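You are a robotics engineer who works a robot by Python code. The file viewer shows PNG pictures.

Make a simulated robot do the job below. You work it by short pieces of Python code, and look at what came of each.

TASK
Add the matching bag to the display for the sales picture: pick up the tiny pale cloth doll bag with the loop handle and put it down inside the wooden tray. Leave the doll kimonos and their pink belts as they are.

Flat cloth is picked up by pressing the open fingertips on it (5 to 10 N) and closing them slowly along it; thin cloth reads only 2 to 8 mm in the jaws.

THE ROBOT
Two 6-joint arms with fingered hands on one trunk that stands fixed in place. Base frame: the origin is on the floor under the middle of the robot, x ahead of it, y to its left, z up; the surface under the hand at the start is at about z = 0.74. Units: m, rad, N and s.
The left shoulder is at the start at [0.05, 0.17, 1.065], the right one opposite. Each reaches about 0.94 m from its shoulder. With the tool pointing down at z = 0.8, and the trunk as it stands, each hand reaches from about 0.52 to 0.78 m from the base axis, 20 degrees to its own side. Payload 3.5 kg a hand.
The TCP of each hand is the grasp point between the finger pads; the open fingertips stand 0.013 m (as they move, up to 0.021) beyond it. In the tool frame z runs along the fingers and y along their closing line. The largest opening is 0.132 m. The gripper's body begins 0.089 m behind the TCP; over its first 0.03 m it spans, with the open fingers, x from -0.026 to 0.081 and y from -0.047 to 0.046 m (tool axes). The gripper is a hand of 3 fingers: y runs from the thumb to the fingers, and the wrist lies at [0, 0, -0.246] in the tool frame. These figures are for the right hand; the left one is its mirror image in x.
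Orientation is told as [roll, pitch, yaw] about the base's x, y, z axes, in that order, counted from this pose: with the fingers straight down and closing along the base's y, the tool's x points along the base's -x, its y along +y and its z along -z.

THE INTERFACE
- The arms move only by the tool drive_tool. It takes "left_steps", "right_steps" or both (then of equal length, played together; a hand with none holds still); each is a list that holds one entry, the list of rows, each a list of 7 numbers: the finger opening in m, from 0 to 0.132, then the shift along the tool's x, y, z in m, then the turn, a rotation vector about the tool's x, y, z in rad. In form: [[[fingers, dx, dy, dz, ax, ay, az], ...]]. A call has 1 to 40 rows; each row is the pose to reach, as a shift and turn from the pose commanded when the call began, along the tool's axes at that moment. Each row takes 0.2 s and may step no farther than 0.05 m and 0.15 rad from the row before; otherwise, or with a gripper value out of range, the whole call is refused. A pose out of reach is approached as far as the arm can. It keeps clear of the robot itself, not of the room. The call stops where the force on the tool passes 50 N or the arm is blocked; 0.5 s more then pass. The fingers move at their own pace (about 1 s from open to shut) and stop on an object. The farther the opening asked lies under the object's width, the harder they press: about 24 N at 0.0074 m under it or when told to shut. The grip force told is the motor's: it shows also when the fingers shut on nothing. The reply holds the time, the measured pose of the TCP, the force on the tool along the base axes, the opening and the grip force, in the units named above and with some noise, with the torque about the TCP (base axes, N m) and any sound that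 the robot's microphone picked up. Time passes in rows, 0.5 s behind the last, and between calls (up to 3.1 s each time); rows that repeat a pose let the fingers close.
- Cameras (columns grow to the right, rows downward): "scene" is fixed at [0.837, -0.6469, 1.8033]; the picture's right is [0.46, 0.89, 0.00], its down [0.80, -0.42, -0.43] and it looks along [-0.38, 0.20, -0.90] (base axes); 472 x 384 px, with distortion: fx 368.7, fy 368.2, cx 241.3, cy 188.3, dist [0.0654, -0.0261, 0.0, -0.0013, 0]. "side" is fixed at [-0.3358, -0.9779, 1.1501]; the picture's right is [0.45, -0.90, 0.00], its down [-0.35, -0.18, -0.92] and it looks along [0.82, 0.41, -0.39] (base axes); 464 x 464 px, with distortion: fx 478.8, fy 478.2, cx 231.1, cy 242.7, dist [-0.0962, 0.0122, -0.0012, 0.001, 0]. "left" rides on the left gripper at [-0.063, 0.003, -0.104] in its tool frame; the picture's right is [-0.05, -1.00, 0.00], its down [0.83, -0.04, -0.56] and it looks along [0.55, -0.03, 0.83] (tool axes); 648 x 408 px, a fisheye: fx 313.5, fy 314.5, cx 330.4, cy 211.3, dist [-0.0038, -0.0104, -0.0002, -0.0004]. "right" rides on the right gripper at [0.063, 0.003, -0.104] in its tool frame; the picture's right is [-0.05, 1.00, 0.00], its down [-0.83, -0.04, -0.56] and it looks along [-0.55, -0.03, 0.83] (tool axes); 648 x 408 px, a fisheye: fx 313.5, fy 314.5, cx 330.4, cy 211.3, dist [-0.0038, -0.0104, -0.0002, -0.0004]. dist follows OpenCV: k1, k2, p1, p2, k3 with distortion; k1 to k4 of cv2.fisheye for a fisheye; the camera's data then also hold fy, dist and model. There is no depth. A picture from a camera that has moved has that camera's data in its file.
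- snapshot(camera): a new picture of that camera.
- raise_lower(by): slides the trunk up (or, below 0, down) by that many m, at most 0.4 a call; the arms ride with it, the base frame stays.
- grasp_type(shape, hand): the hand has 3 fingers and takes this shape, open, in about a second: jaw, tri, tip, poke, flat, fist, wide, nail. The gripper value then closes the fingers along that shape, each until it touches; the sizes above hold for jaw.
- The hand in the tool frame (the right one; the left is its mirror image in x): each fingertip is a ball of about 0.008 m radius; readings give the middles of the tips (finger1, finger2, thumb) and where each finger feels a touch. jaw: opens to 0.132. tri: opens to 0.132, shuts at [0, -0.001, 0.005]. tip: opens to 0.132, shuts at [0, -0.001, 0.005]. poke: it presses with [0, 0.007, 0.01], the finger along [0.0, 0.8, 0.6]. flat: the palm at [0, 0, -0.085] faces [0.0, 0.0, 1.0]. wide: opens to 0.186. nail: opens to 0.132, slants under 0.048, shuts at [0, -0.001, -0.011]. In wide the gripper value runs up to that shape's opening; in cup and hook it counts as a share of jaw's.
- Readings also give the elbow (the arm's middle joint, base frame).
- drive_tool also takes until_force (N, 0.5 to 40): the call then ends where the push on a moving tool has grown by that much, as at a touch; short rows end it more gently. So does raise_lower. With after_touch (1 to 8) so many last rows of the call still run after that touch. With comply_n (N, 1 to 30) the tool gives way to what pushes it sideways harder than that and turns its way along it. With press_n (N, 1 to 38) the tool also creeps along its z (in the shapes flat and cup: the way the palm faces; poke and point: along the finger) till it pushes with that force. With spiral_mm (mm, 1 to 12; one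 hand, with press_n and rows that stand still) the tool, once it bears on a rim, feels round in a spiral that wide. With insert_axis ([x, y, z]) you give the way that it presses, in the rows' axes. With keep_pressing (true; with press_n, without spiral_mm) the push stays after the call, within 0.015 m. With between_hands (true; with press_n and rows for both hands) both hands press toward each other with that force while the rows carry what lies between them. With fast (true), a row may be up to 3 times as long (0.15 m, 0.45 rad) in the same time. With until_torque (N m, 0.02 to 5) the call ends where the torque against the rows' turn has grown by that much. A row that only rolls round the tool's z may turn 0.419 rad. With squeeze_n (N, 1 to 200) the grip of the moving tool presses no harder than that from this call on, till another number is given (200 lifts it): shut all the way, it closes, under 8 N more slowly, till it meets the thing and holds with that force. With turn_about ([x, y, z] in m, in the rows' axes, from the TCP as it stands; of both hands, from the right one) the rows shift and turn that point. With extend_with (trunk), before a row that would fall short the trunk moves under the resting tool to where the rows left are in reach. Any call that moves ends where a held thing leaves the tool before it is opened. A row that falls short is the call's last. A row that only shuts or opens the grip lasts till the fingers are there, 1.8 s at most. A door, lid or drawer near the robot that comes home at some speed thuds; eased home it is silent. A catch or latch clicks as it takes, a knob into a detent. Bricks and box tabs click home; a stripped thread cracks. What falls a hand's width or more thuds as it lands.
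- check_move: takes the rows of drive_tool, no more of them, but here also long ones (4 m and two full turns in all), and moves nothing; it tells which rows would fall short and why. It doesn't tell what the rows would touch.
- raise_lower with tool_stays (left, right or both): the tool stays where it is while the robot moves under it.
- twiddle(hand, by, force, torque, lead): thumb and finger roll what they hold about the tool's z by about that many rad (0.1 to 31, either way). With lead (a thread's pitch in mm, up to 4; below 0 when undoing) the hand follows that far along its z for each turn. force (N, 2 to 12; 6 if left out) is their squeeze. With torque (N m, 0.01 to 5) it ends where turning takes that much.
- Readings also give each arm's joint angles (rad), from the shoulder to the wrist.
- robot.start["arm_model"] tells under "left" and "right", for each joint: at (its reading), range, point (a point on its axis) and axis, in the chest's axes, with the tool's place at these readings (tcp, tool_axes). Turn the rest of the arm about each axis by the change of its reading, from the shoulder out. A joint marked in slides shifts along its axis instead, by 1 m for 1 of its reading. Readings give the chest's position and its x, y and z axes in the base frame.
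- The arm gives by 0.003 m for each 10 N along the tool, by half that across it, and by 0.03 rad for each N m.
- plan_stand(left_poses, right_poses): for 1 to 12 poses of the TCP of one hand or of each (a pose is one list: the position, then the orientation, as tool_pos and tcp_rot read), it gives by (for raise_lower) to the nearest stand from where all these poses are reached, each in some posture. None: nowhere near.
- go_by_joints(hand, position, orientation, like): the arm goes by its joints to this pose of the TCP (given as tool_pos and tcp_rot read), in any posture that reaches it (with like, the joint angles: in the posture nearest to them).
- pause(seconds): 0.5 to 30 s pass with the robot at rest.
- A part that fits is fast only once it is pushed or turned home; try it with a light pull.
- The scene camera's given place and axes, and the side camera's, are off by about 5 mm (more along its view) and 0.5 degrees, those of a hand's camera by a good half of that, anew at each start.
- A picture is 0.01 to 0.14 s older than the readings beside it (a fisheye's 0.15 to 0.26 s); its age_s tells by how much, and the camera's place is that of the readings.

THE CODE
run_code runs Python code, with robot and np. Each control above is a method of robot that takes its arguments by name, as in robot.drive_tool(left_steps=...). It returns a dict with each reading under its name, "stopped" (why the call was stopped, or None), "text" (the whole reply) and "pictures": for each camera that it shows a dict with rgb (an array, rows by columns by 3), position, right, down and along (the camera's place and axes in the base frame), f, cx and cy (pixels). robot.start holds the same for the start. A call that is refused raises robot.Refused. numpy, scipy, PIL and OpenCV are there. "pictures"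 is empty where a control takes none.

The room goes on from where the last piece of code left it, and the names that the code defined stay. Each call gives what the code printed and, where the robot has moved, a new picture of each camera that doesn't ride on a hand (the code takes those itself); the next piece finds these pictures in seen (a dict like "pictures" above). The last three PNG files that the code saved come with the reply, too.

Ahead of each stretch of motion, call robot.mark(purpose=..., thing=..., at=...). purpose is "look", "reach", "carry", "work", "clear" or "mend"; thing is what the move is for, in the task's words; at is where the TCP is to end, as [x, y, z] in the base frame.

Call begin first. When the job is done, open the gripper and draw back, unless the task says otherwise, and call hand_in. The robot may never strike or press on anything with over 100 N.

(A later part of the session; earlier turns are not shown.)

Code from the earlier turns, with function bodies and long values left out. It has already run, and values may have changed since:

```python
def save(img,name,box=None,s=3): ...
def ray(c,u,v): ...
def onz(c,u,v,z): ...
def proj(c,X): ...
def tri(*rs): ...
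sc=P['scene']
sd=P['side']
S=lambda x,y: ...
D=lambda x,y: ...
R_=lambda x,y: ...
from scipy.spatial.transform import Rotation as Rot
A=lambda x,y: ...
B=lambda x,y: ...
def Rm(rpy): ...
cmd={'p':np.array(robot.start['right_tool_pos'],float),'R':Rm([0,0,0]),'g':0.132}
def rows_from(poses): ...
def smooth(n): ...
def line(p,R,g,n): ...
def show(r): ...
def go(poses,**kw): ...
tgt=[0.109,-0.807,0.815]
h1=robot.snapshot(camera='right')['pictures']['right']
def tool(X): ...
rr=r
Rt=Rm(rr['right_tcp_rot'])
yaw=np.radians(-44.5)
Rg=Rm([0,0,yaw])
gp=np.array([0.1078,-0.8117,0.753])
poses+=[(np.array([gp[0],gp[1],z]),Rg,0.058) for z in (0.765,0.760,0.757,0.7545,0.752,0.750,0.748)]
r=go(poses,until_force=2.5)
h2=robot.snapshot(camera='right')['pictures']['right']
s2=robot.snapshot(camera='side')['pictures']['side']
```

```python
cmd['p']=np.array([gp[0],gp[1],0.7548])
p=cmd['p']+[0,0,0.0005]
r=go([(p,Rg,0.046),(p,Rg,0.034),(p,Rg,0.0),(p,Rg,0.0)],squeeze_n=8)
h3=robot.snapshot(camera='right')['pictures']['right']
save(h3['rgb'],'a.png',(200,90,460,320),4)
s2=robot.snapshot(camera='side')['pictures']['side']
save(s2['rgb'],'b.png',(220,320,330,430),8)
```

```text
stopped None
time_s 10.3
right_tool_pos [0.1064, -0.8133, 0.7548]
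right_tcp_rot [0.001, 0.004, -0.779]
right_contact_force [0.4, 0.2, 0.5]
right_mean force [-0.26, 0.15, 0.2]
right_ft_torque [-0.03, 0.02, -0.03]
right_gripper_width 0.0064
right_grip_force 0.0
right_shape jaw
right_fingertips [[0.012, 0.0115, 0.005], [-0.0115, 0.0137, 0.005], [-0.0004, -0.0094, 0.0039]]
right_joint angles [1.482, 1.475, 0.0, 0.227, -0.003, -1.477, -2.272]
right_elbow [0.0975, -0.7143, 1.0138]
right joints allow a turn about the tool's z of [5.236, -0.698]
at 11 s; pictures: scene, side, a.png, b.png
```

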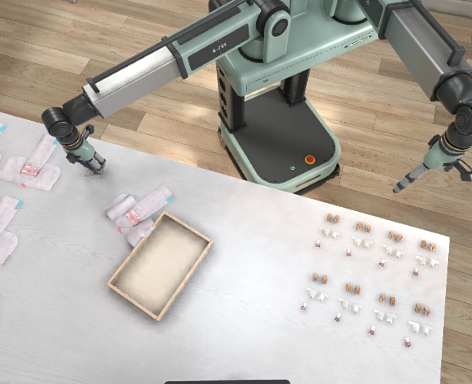

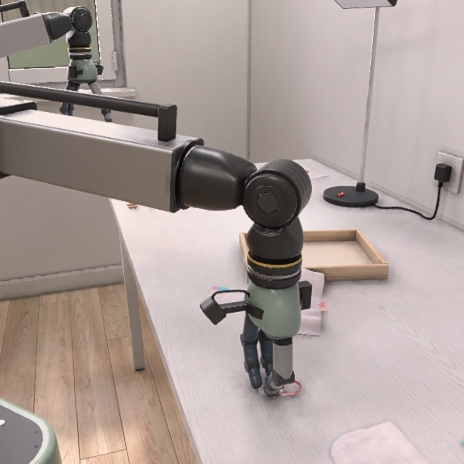

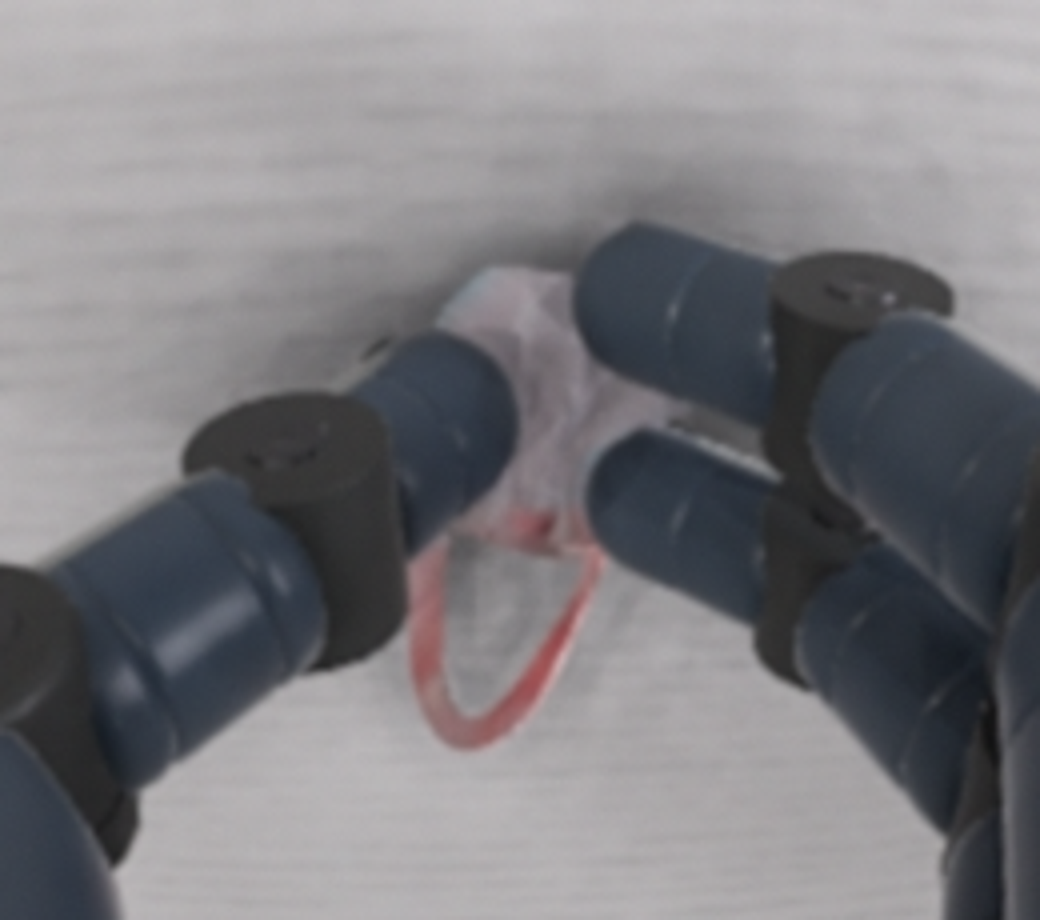

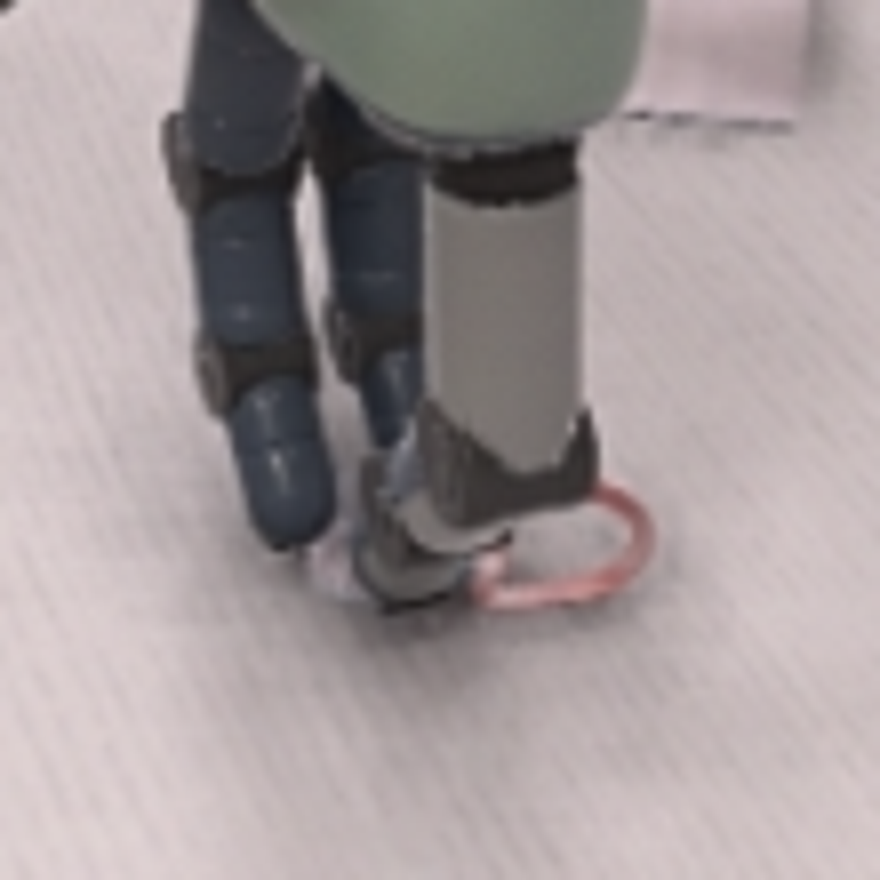

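```python
place=np.array([0.479,-0.690,0.765])
robot.mark(purpose='carry',thing='pale cloth doll bag',at=place.tolist())
p0=cmd['p'].copy()
poses=[(p0+np.array(d),Rg,0.0) for d in ([0,0,0],[0,0,0.003],[0,0,0.010],[0,0,0.021],[0.002,0.0005,0.035],[0.007,0.002,0.049],[0.015,0.005,0.060])]
r=go(poses)
h4=robot.snapshot(camera='right')['pictures']['right']
save(h4['rgb'],'a.png',(200,90,460,320),4)
s2=robot.snapshot(camera='side')['pictures']['side']
save(s2['rgb'],'b.png',(210,290,330,420),7)
```

```text
stopped None
time_s 12.8
right_tool_pos [0.122, -0.8069, 0.8145]
right_tcp_rot [-0.001, 0.004, -0.779]
right_contact_force [-0.7, 0.2, -0.5]
right_ft_torque [0.01, -0.01, -0.01]
right_gripper_width 0.0002
right_grip_force 7.8
right_shape jaw
right_fingertips [[0.0122, 0.0066, 0.0045], [-0.012, 0.0074, 0.0031], [0.0003, 0.0023, 0.0009]]
right_joint angles [1.456, 1.567, 0.0, 0.22, -0.003, -1.569, -2.248]
right_elbow [0.1128, -0.7061, 1.0635]
right joints allow a turn about the tool's z of [5.236, -0.698]
at 13 s; pictures: scene, side, a.png, b.png
```

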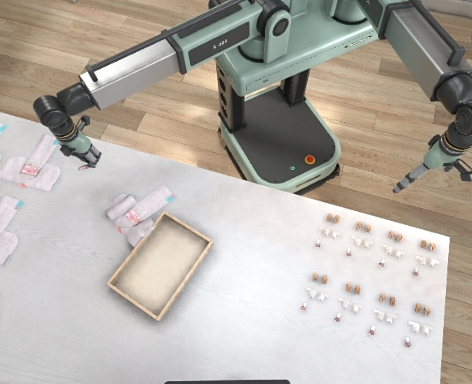

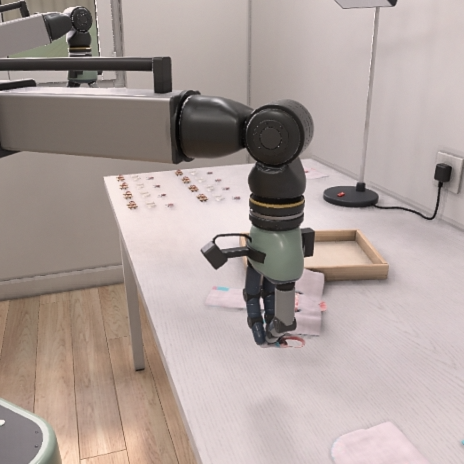

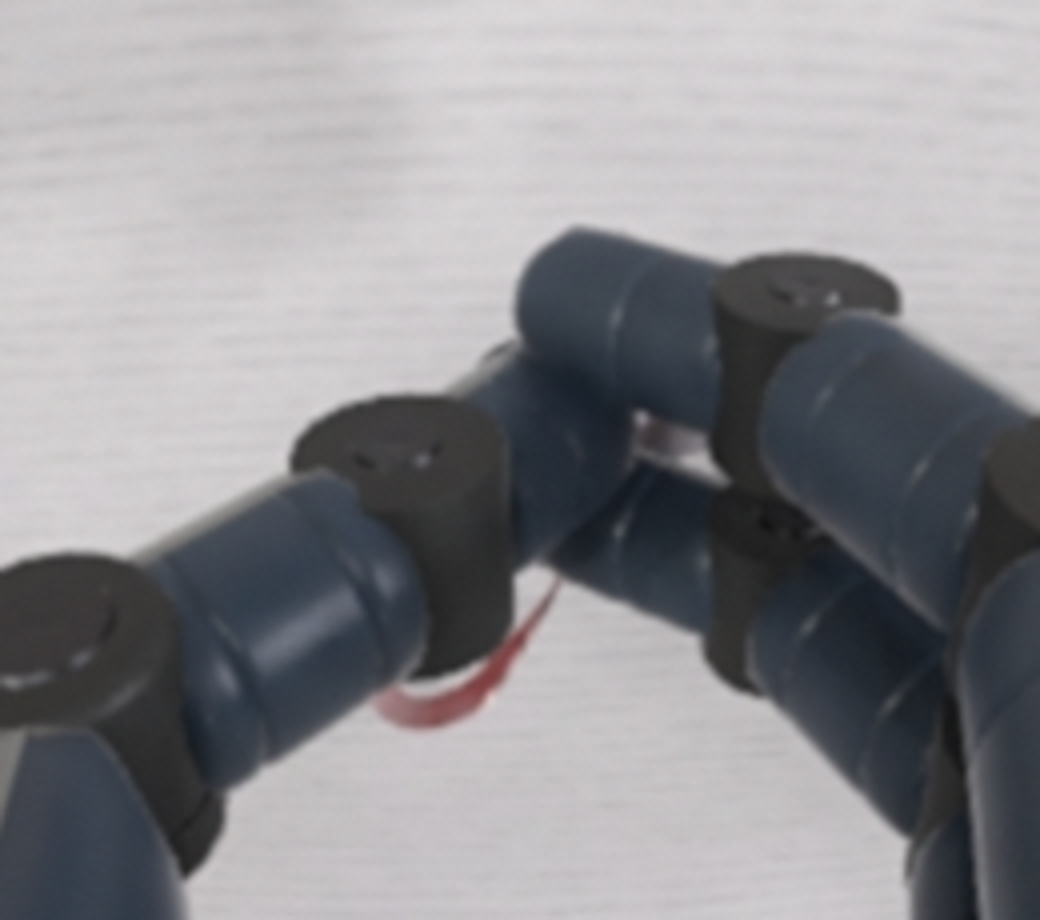

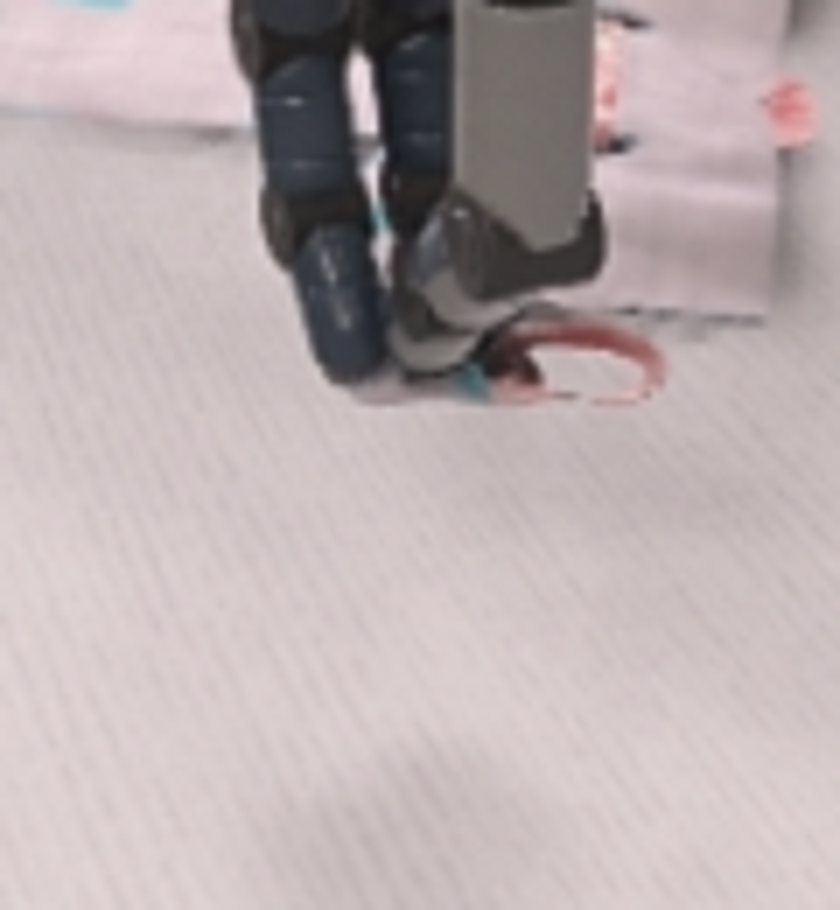

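```python
from scipy.interpolate import CubicSpline
Rp=Rm([0,0,np.radians(-56)])
W=np.array([cmd['p'],[0.20,-0.783,0.832],[0.34,-0.737,0.836],[0.44,-0.703,0.824],[0.474,-0.692,0.800],[0.479,-0.690,0.777]])
s=np.r_[0,np.cumsum(np.linalg.norm(np.diff(W,axis=0),axis=1))]
cs=CubicSpline(s,W,bc_type='natural')
n=18;t=np.arange(1,n+1)/n;u=0.25*t+0.75*(3*t**2-2*t**3)
rv=Rot.from_matrix(cmd['R'].T@Rp).as_rotvec()
poses=[(cs(a*s[-1]),cmd['R']@Rot.from_rotvec(rv*a).as_matrix(),0.0) for a in u]
print(np.array([p[0] for p in poses]))
c=robot.check_move(right_steps=[rows_from(poses)])['text'];print(c)
if 'would fall short' not in c:
    r=go(poses)
    h5=robot.snapshot(camera='right')['pictures']['right']
    save(h5['rgb'],'a.png',None,2)
    s2=robot.snapshot(camera='side')['pictures']['side']
    save(s2['rgb'],'b.png',(225,190,405,300),6)
```

```text
[[ 0.1305 -0.8044  0.8173]
 [ 0.1429 -0.8006  0.8203]
 [ 0.1593 -0.7956  0.8242]
 [ 0.1793 -0.7894  0.8285]
 [ 0.2024 -0.7823  0.8323]
 [ 0.2279 -0.7742  0.835 ]
 [ 0.2554 -0.7653  0.8364]
 [ 0.284  -0.7559  0.8367]
 [ 0.3132 -0.7461  0.8364]
 [ 0.3421 -0.7363  0.836 ]
 [ 0.3701 -0.7266  0.8355]
 [ 0.397  -0.7173  0.8337]
 [ 0.4225 -0.7088  0.8292]
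 [ 0.4459 -0.7011  0.8218]
 [ 0.4647 -0.6951  0.8113]
 [ 0.4748 -0.6917  0.7982]
 [ 0.478  -0.6905  0.7855]
 [ 0.479  -0.69    0.777 ]]
every row is in reach
right fingertips at the last pose, as now bent (base frame): [[0.477, -0.676, 0.772], [0.49, -0.696, 0.773], [0.479, -0.689, 0.775]]
stopped None
time_s 17.5
right_tool_pos [0.4758, -0.6867, 0.7763]
right_tcp_rot [-0.002, 0.0, -0.974]
right_contact_force [-0.4, -0.7, 0.0]
right_ft_torque [-0.03, -0.03, 0.05]
right_gripper_width 0.0002
right_grip_force 7.5
right_shape jaw
right_fingertips [[0.0122, 0.0066, 0.0045], [-0.012, 0.0074, 0.0031], [0.0003, 0.0023, 0.0009]]
right_joint angles [0.881, 1.51, 0.0, 0.251, -0.003, -1.51, -1.477]
right_elbow [0.4136, -0.6125, 1.0308]
right joints allow a turn about the tool's z of [4.363, -1.396]
at 18 s; pictures: scene, side, a.png, b.png
```

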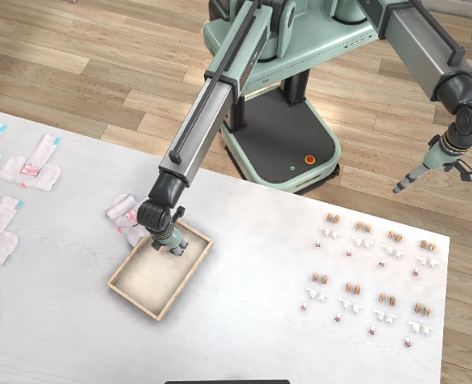

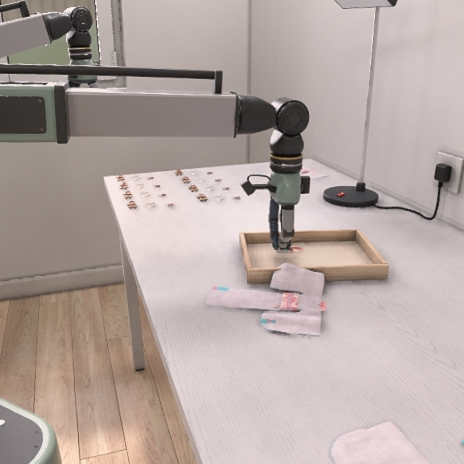

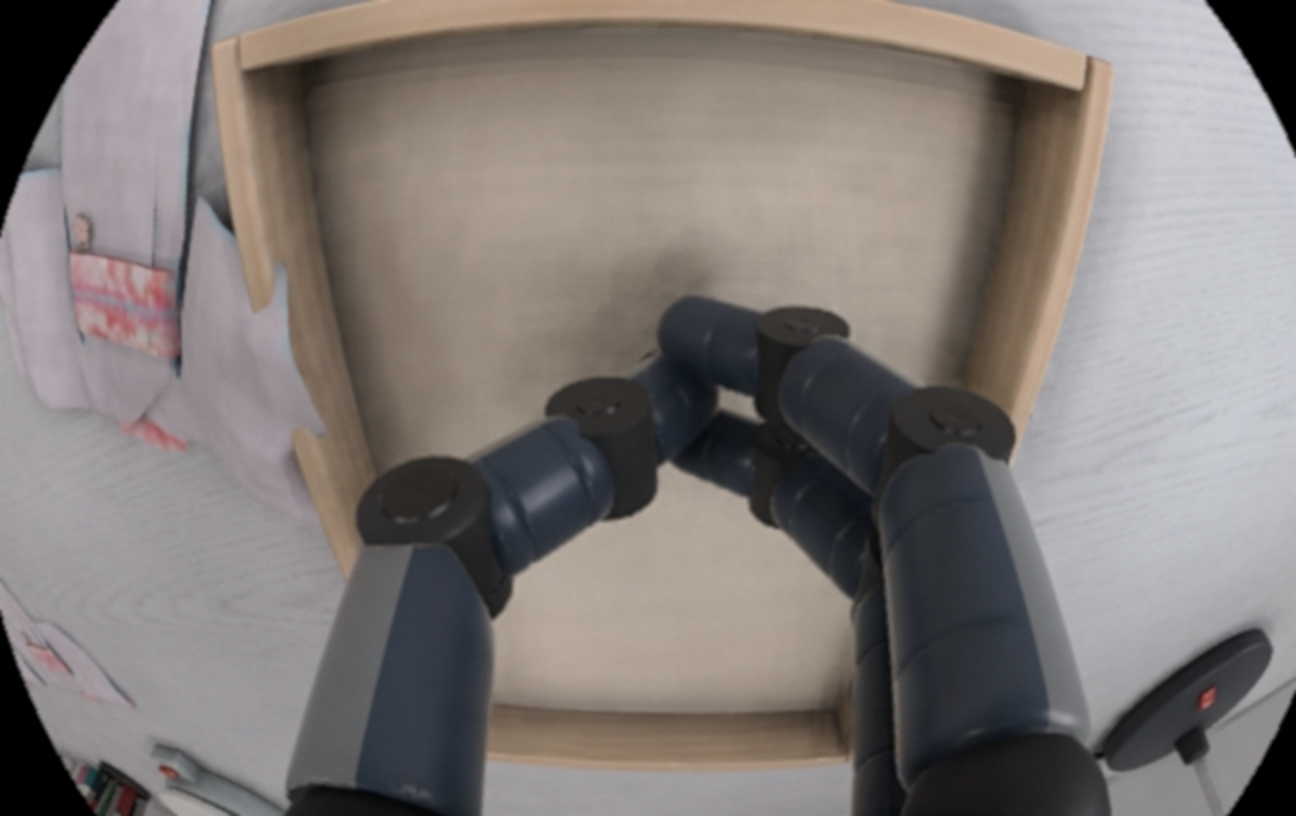

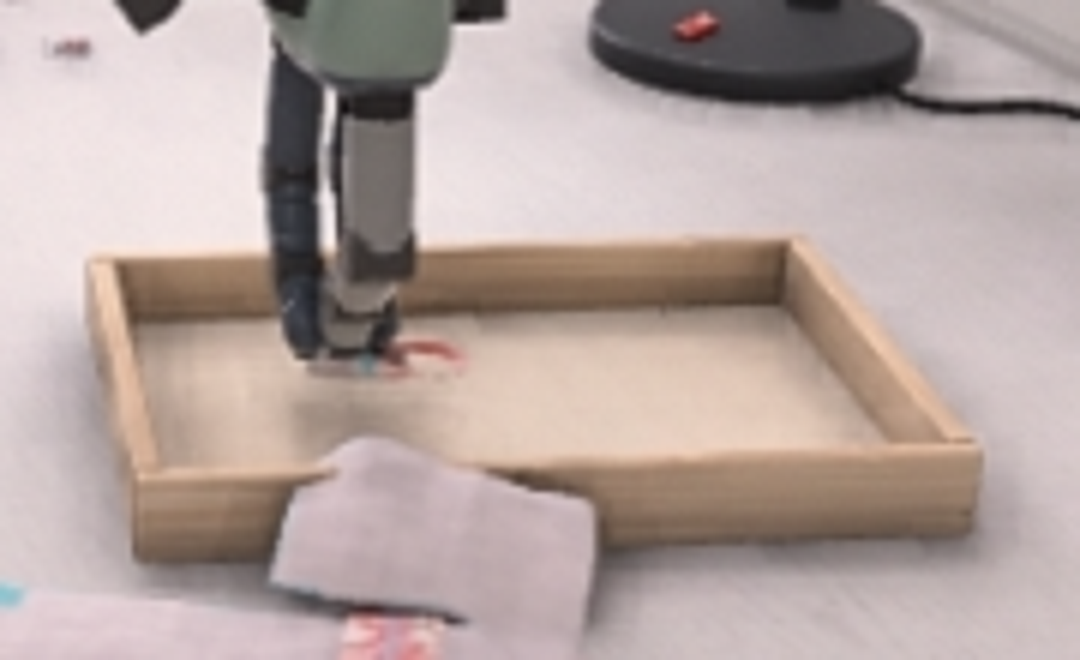

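```python
poses=[(np.array([0.479,-0.690,z]),Rp,0.0) for z in (0.773,0.769,0.766,0.7635,0.761,0.759,0.757,0.755)]
r=go(poses,until_force=2.0)
s2=robot.snapshot(camera='side')['pictures']['side']
save(s2['rgb'],'b.png',(225,190,405,300),6)
```

```text
stopped stopped in row 8 (right hand): the force on the tool changed by as much as was asked; the commanded pose now lies on the row's line, as far along as the tool got
time_s 19.7
right_tool_pos [0.4769, -0.691, 0.7589]
right_tcp_rot [-0.002, 0.0, -0.974]
right_contact_force [0.3, -0.4, 0.7]
right_ft_torque [0.0, -0.04, 0.02]
right_gripper_width 0.0002
right_grip_force 7.7
right_shape jaw
right_fingertips [[0.0122, 0.0066, 0.0045], [-0.0121, 0.0061, 0.0029], [0.0003, 0.0023, 0.0009]]
right_joint angles [0.881, 1.485, 0.0, 0.255, -0.002, -1.484, -1.478]
right_elbow [0.4146, -0.6125, 1.0155]
right joints allow a turn about the tool's z of [4.363, -1.396]
at 20 s; pictures: scene, side, b.png
```

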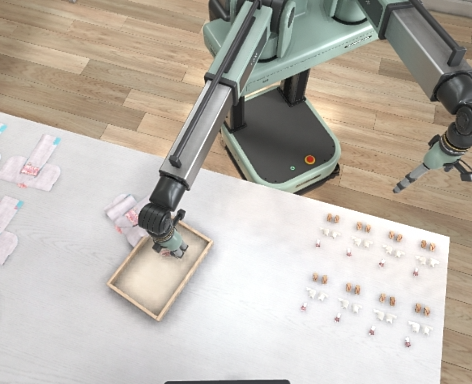

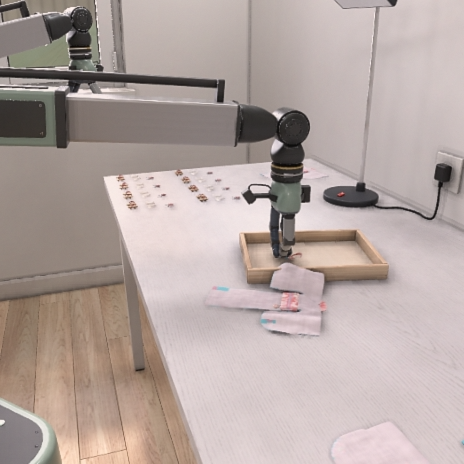

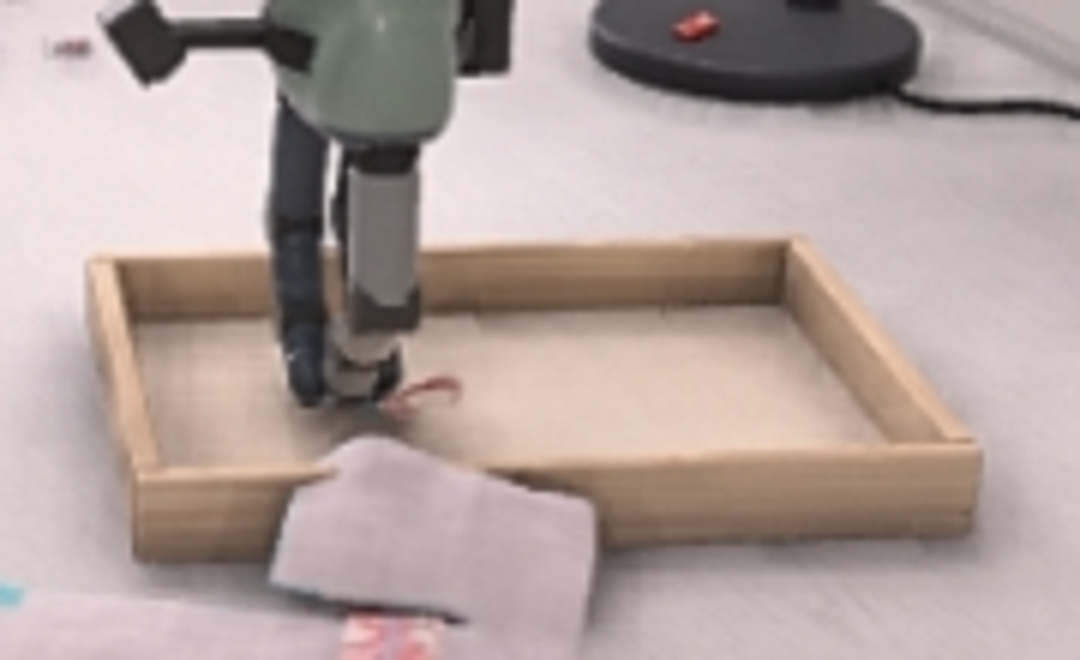

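```python
cmd['p']=np.array([0.479,-0.690,0.7588])
robot.mark(purpose='clear',thing='pale cloth doll bag',at=[0.45,-0.655,0.90])
q=cmd['p'].copy()
r=go([(q+[0,0,0.002],Rp,0.012),(q+[0,0,0.003],Rp,0.028),(q+[0,0,0.0035],Rp,0.044),(q+[0,0,0.004],Rp,0.06)])
h6=robot.snapshot(camera='right')['pictures']['right']
save(h6['rgb'],'a.png',None,2)
s2=robot.snapshot(camera='side')['pictures']['side']
save(s2['rgb'],'b.png',(225,190,405,300),6)
```

```text
stopped None
time_s 21.8
right_tool_pos [0.4771, -0.6901, 0.7627]
right_tcp_rot [-0.002, 0.0, -0.974]
right_contact_force [-0.7, -0.1, 0.4]
right_ft_torque [0.0, 0.01, 0.02]
right_gripper_width 0.0592
right_grip_force 0.1
right_shape jaw
right_fingertips [[0.0122, 0.0376, 0.0049], [-0.0119, 0.0388, 0.0052], [-0.0003, -0.0392, 0.0036]]
right_joint angles [0.881, 1.489, 0.0, 0.255, -0.002, -1.489, -1.478]
right_elbow [0.4151, -0.6115, 1.0176]
right joints allow a turn about the tool's z of [4.363, -1.396]
at 22 s; pictures: scene, side, a.png, b.png
```

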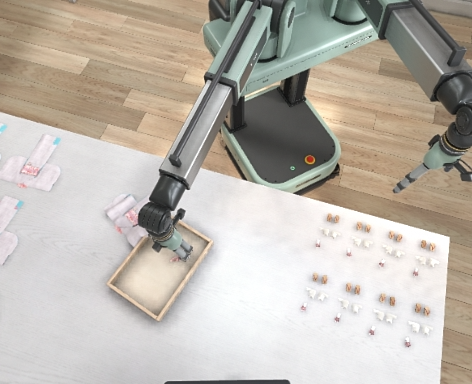

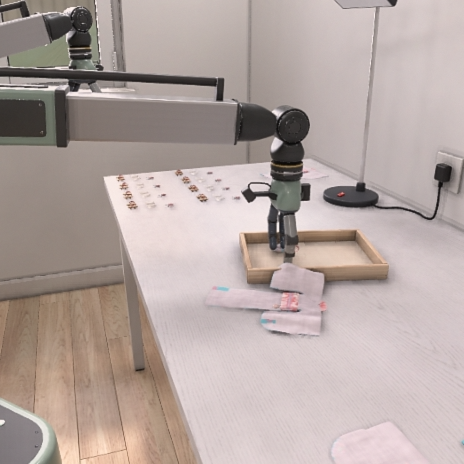

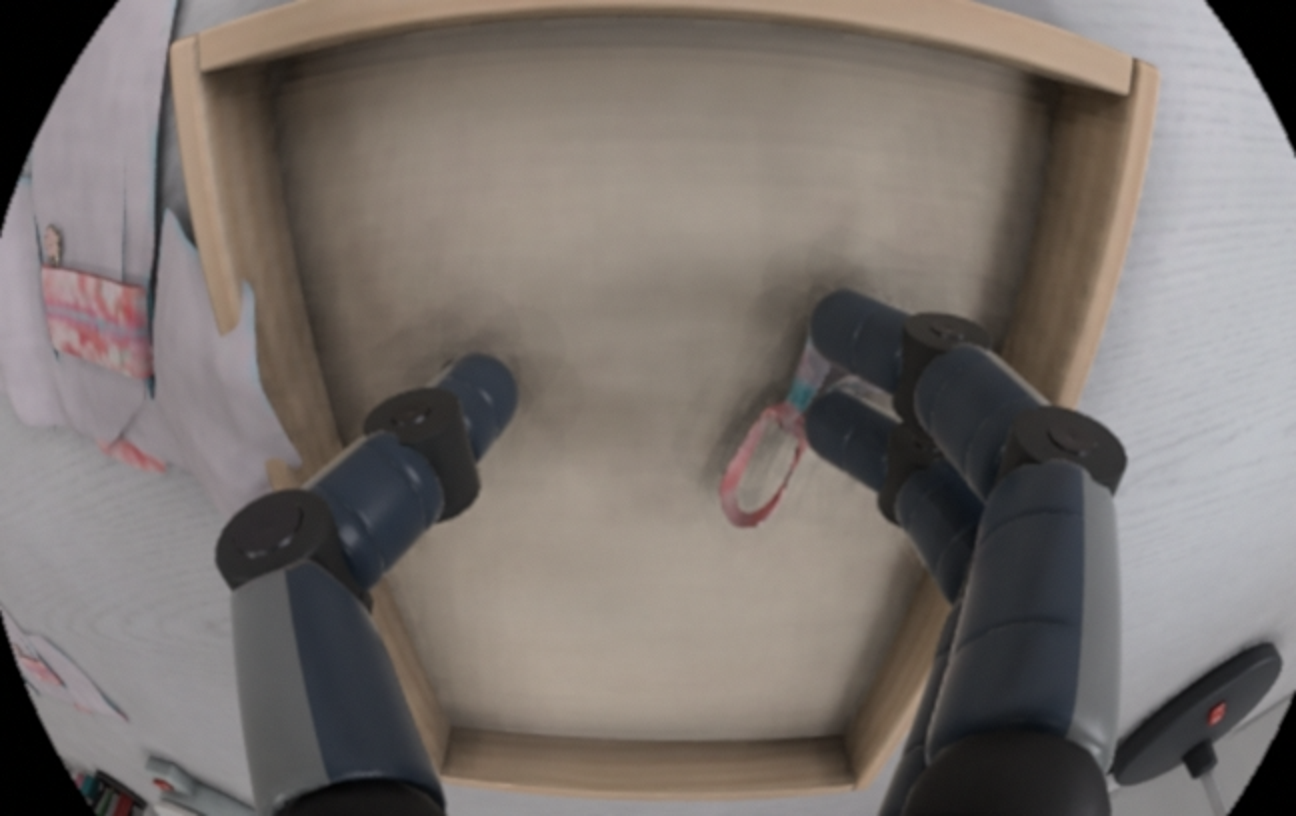

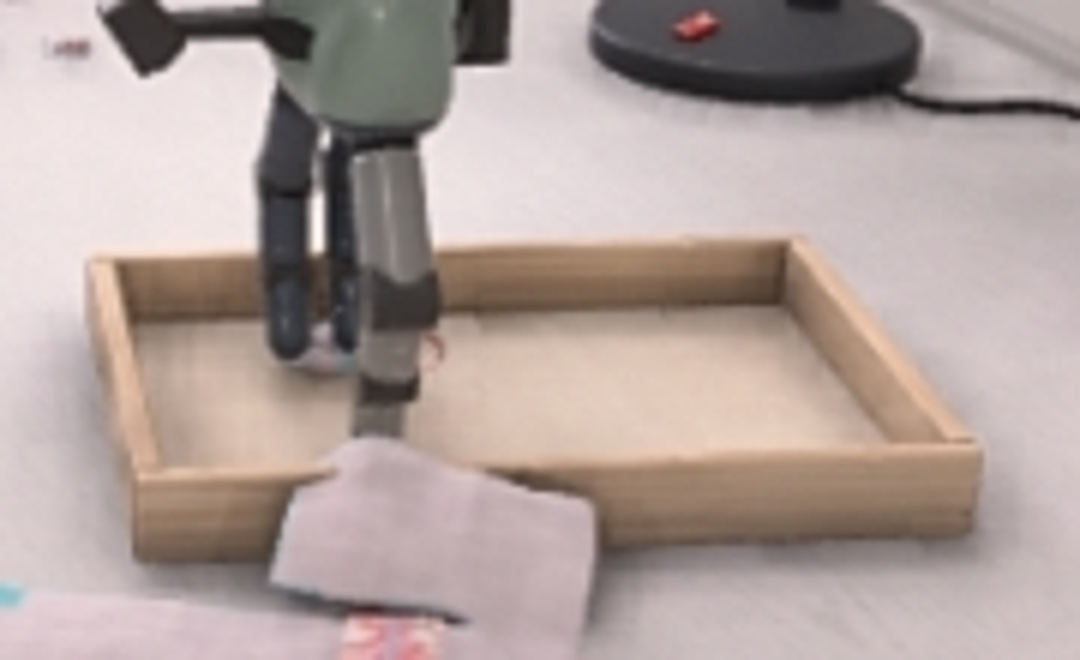

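```python
q=cmd['p'].copy()
r=go([(q+[0,0,z],Rp,0.06) for z in (0.004,0.010,0.017,0.023)])
h7=robot.snapshot(camera='right')['pictures']['right']
save(h7['rgb'],'a.png',(300,100,520,320),4)
s2=robot.snapshot(camera='side')['pictures']['side']
save(s2['rgb'],'b.png',(235,200,335,280),10)
```

```text
stopped None
time_s 23.2
right_tool_pos [0.4773, -0.6904, 0.7854]
right_tcp_rot [-0.002, 0.0, -0.974]
right_contact_force [0.2, 0.1, -0.2]
right_ft_torque [-0.03, 0.03, 0.0]
right_gripper_width 0.0594
right_grip_force 0.0
right_shape jaw
right_fingertips [[0.0122, 0.0376, 0.0049], [-0.0119, 0.0388, 0.0052], [-0.0003, -0.0392, 0.0036]]
right_joint angles [0.881, 1.524, 0.0, 0.253, -0.003, -1.522, -1.478]
right_elbow [0.4136, -0.6106, 1.0395]
right joints allow a turn about the tool's z of [4.363, -1.396]
at 23 s; pictures: scene, side, a.png, b.png
```

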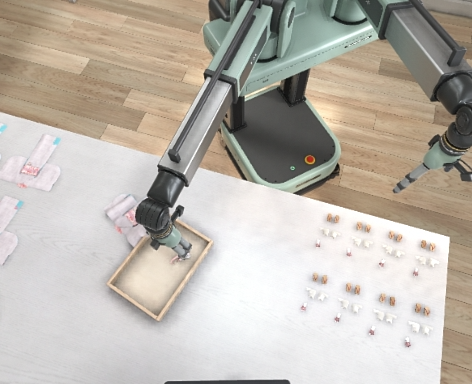

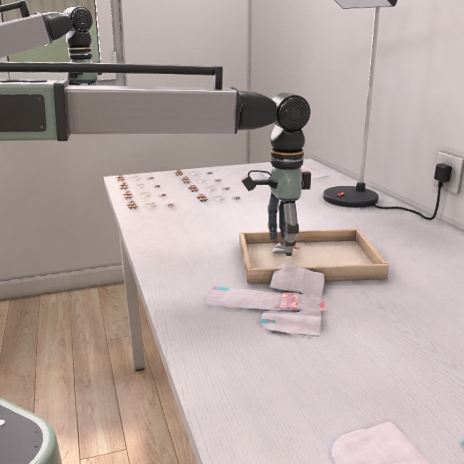

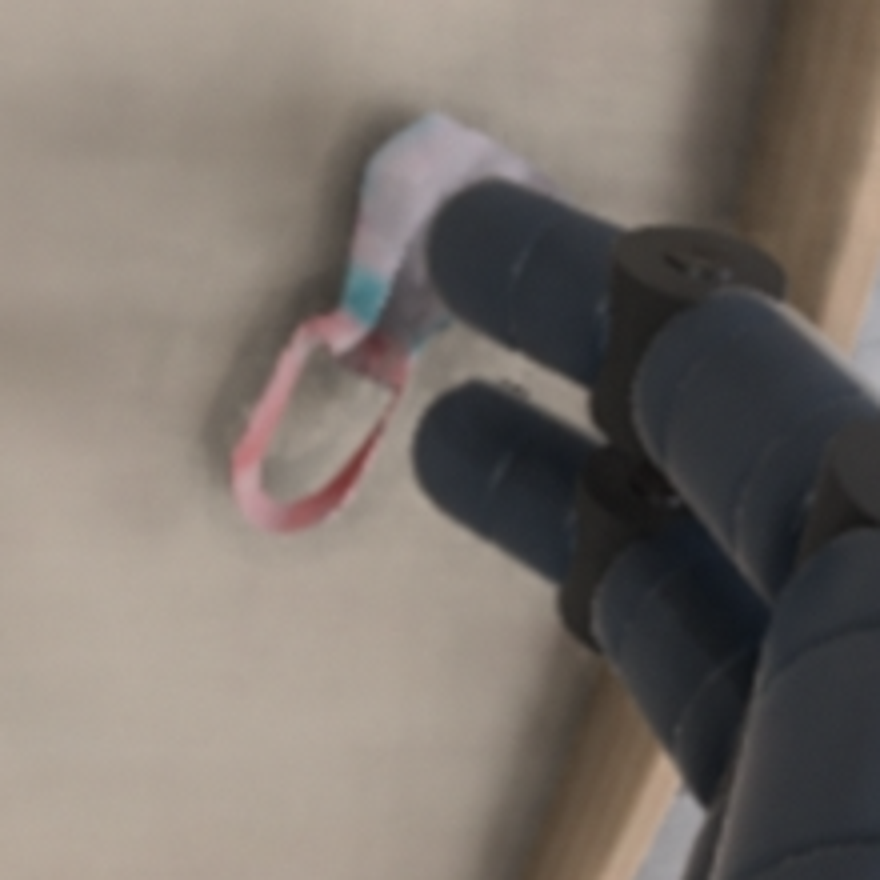

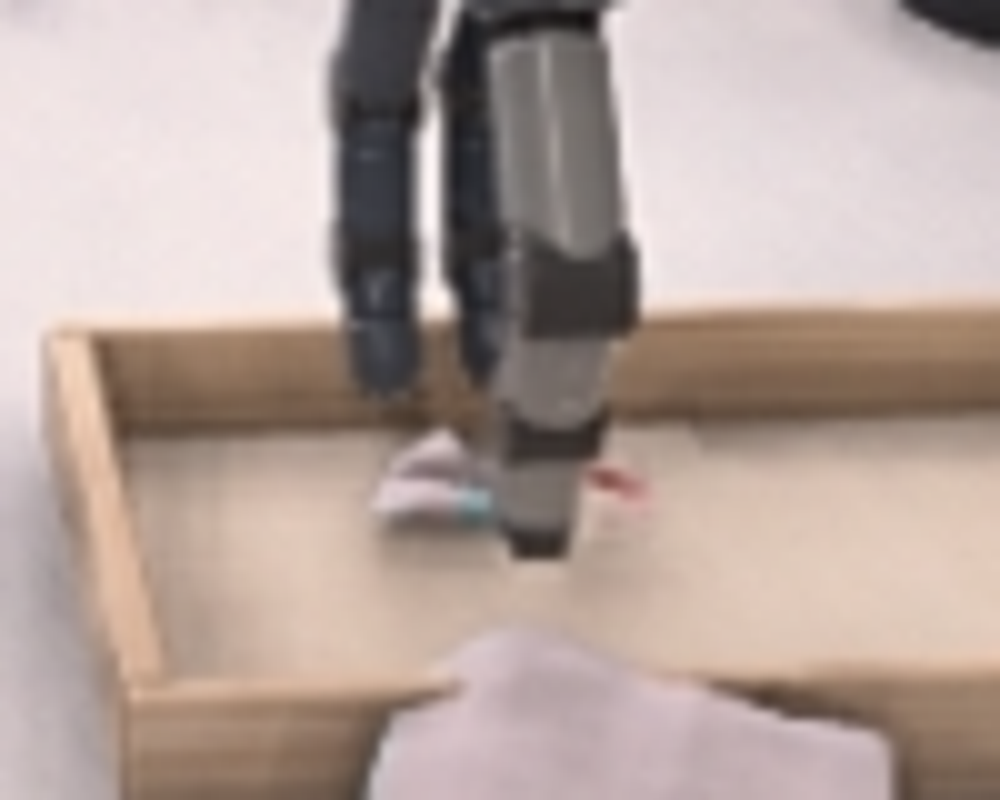

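```python
q=cmd['p'].copy()
end=np.array([0.415,-0.60,0.93])
robot.mark(purpose='clear',thing='pale cloth doll bag',at=end.tolist())
c1=np.array([q[0],q[1],0.89])
poses=[((1-a)**2*q+2*a*(1-a)*c1+a*a*end,Rp,0.06+0.072*float(np.clip((a-0.2)/0.7,0,1))) for a in smooth(7)]
r=go(poses)
h8=robot.snapshot(camera='right')['pictures']['right']
save(h8['rgb'],'a.png',None,2)
s2=robot.snapshot(camera='side')['pictures']['side']
c2=robot.snapshot(camera='scene')['pictures']['scene']
save(np.hstack([sd['rgb'][215:464,190:464],s2['rgb'][215:464,190:464]]),'b.png',None,3)
save(np.hstack([sc['rgb'][110:330,0:230],c2['rgb'][110:330,0:230]]),'c.png',None,3.5)
```

```text
stopped None
time_s 25.1
right_tool_pos [0.414, -0.6012, 0.9304]
right_tcp_rot [-0.002, -0.002, -0.974]
right_contact_force [-0.5, 0.4, -0.5]
right_ft_torque [-0.01, -0.01, -0.02]
right_gripper_width 0.1308
right_grip_force 0.0
right_shape jaw
right_fingertips [[0.012, 0.0739, 0.0055], [-0.0123, 0.0738, 0.0048], [0.0002, -0.075, 0.004]]
right_joint angles [0.867, 1.768, 0.0, 0.154, -0.003, -1.766, -1.464]
right_elbow [0.3527, -0.5255, 1.1581]
right joints allow a turn about the tool's z of [4.363, -1.396]
at 25 s; pictures: scene, side, a.png, b.png, c.png
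```

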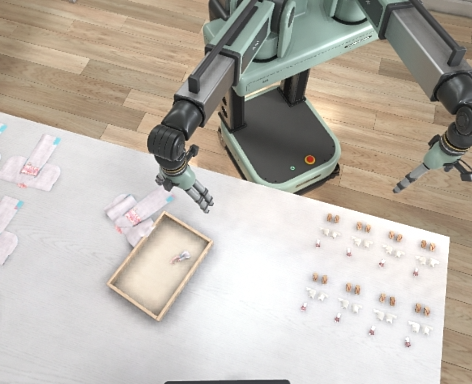

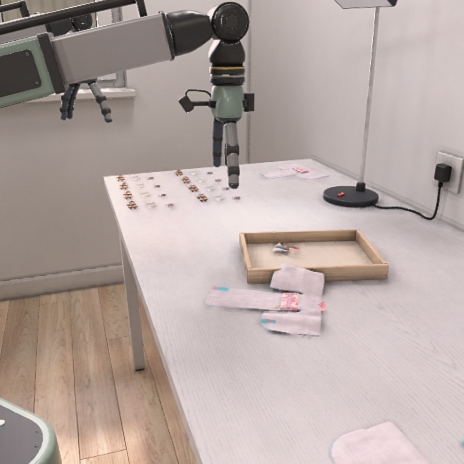

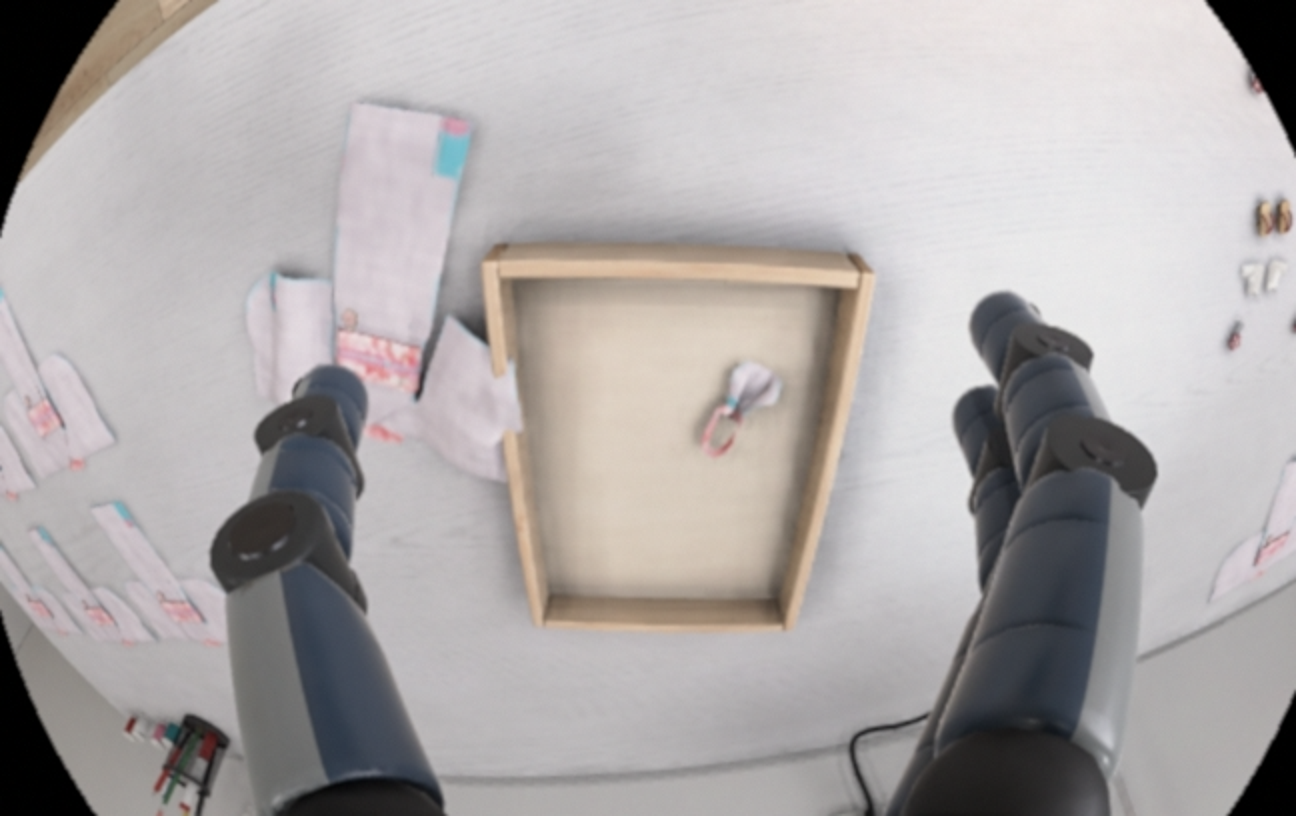

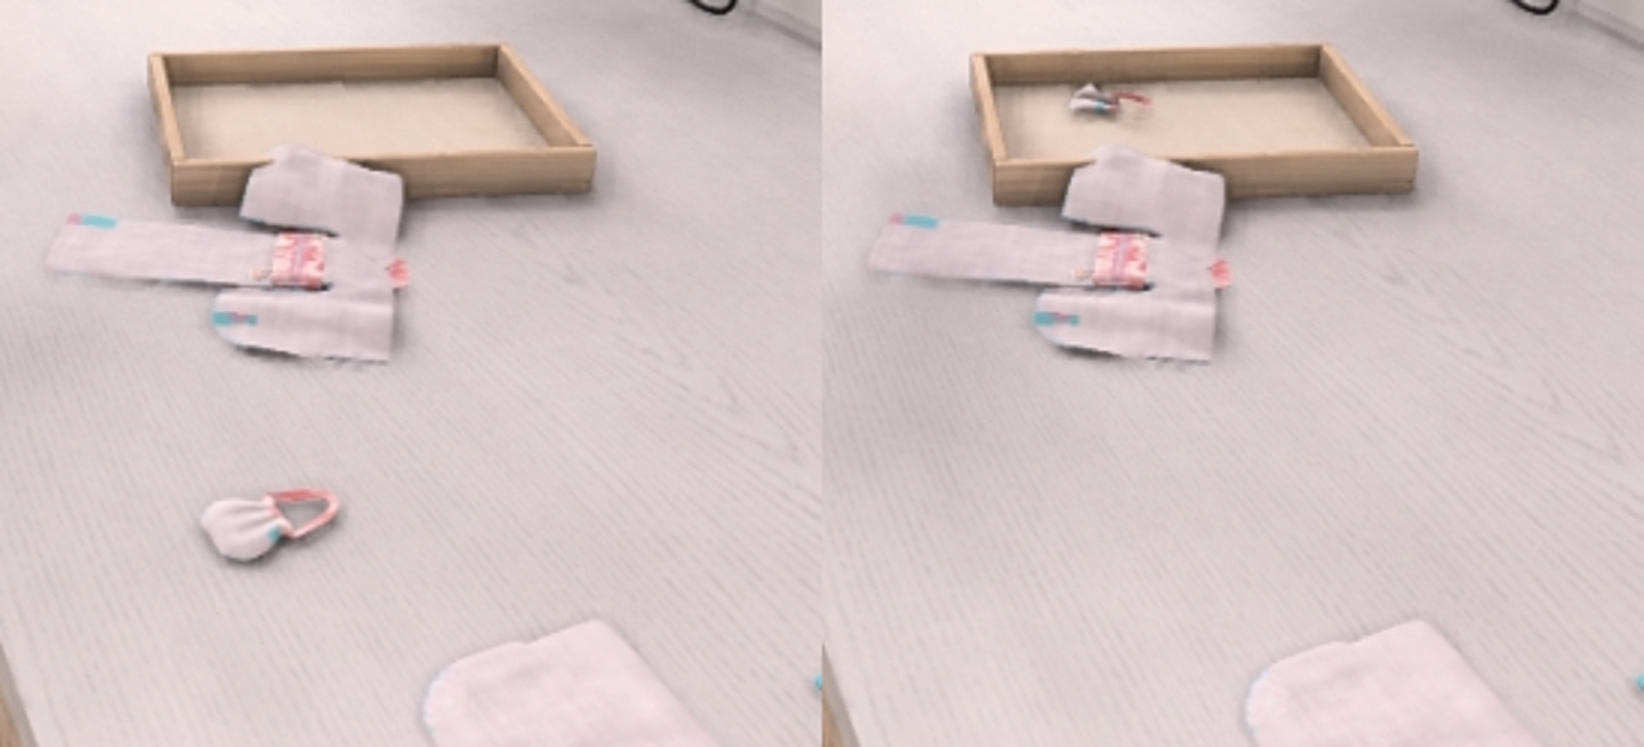

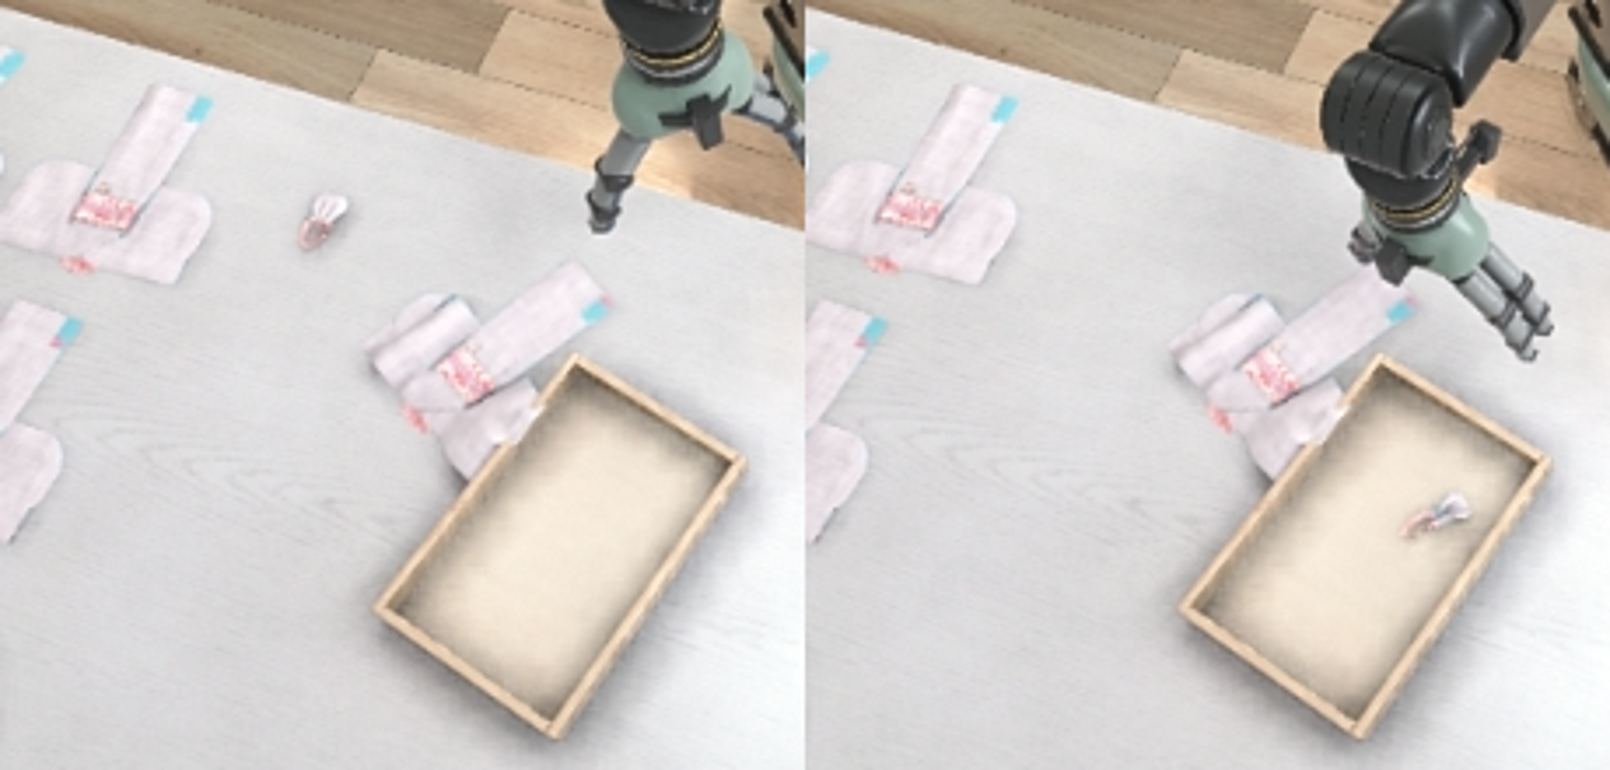

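Request:
hand_in()

```text
Handed in.
```

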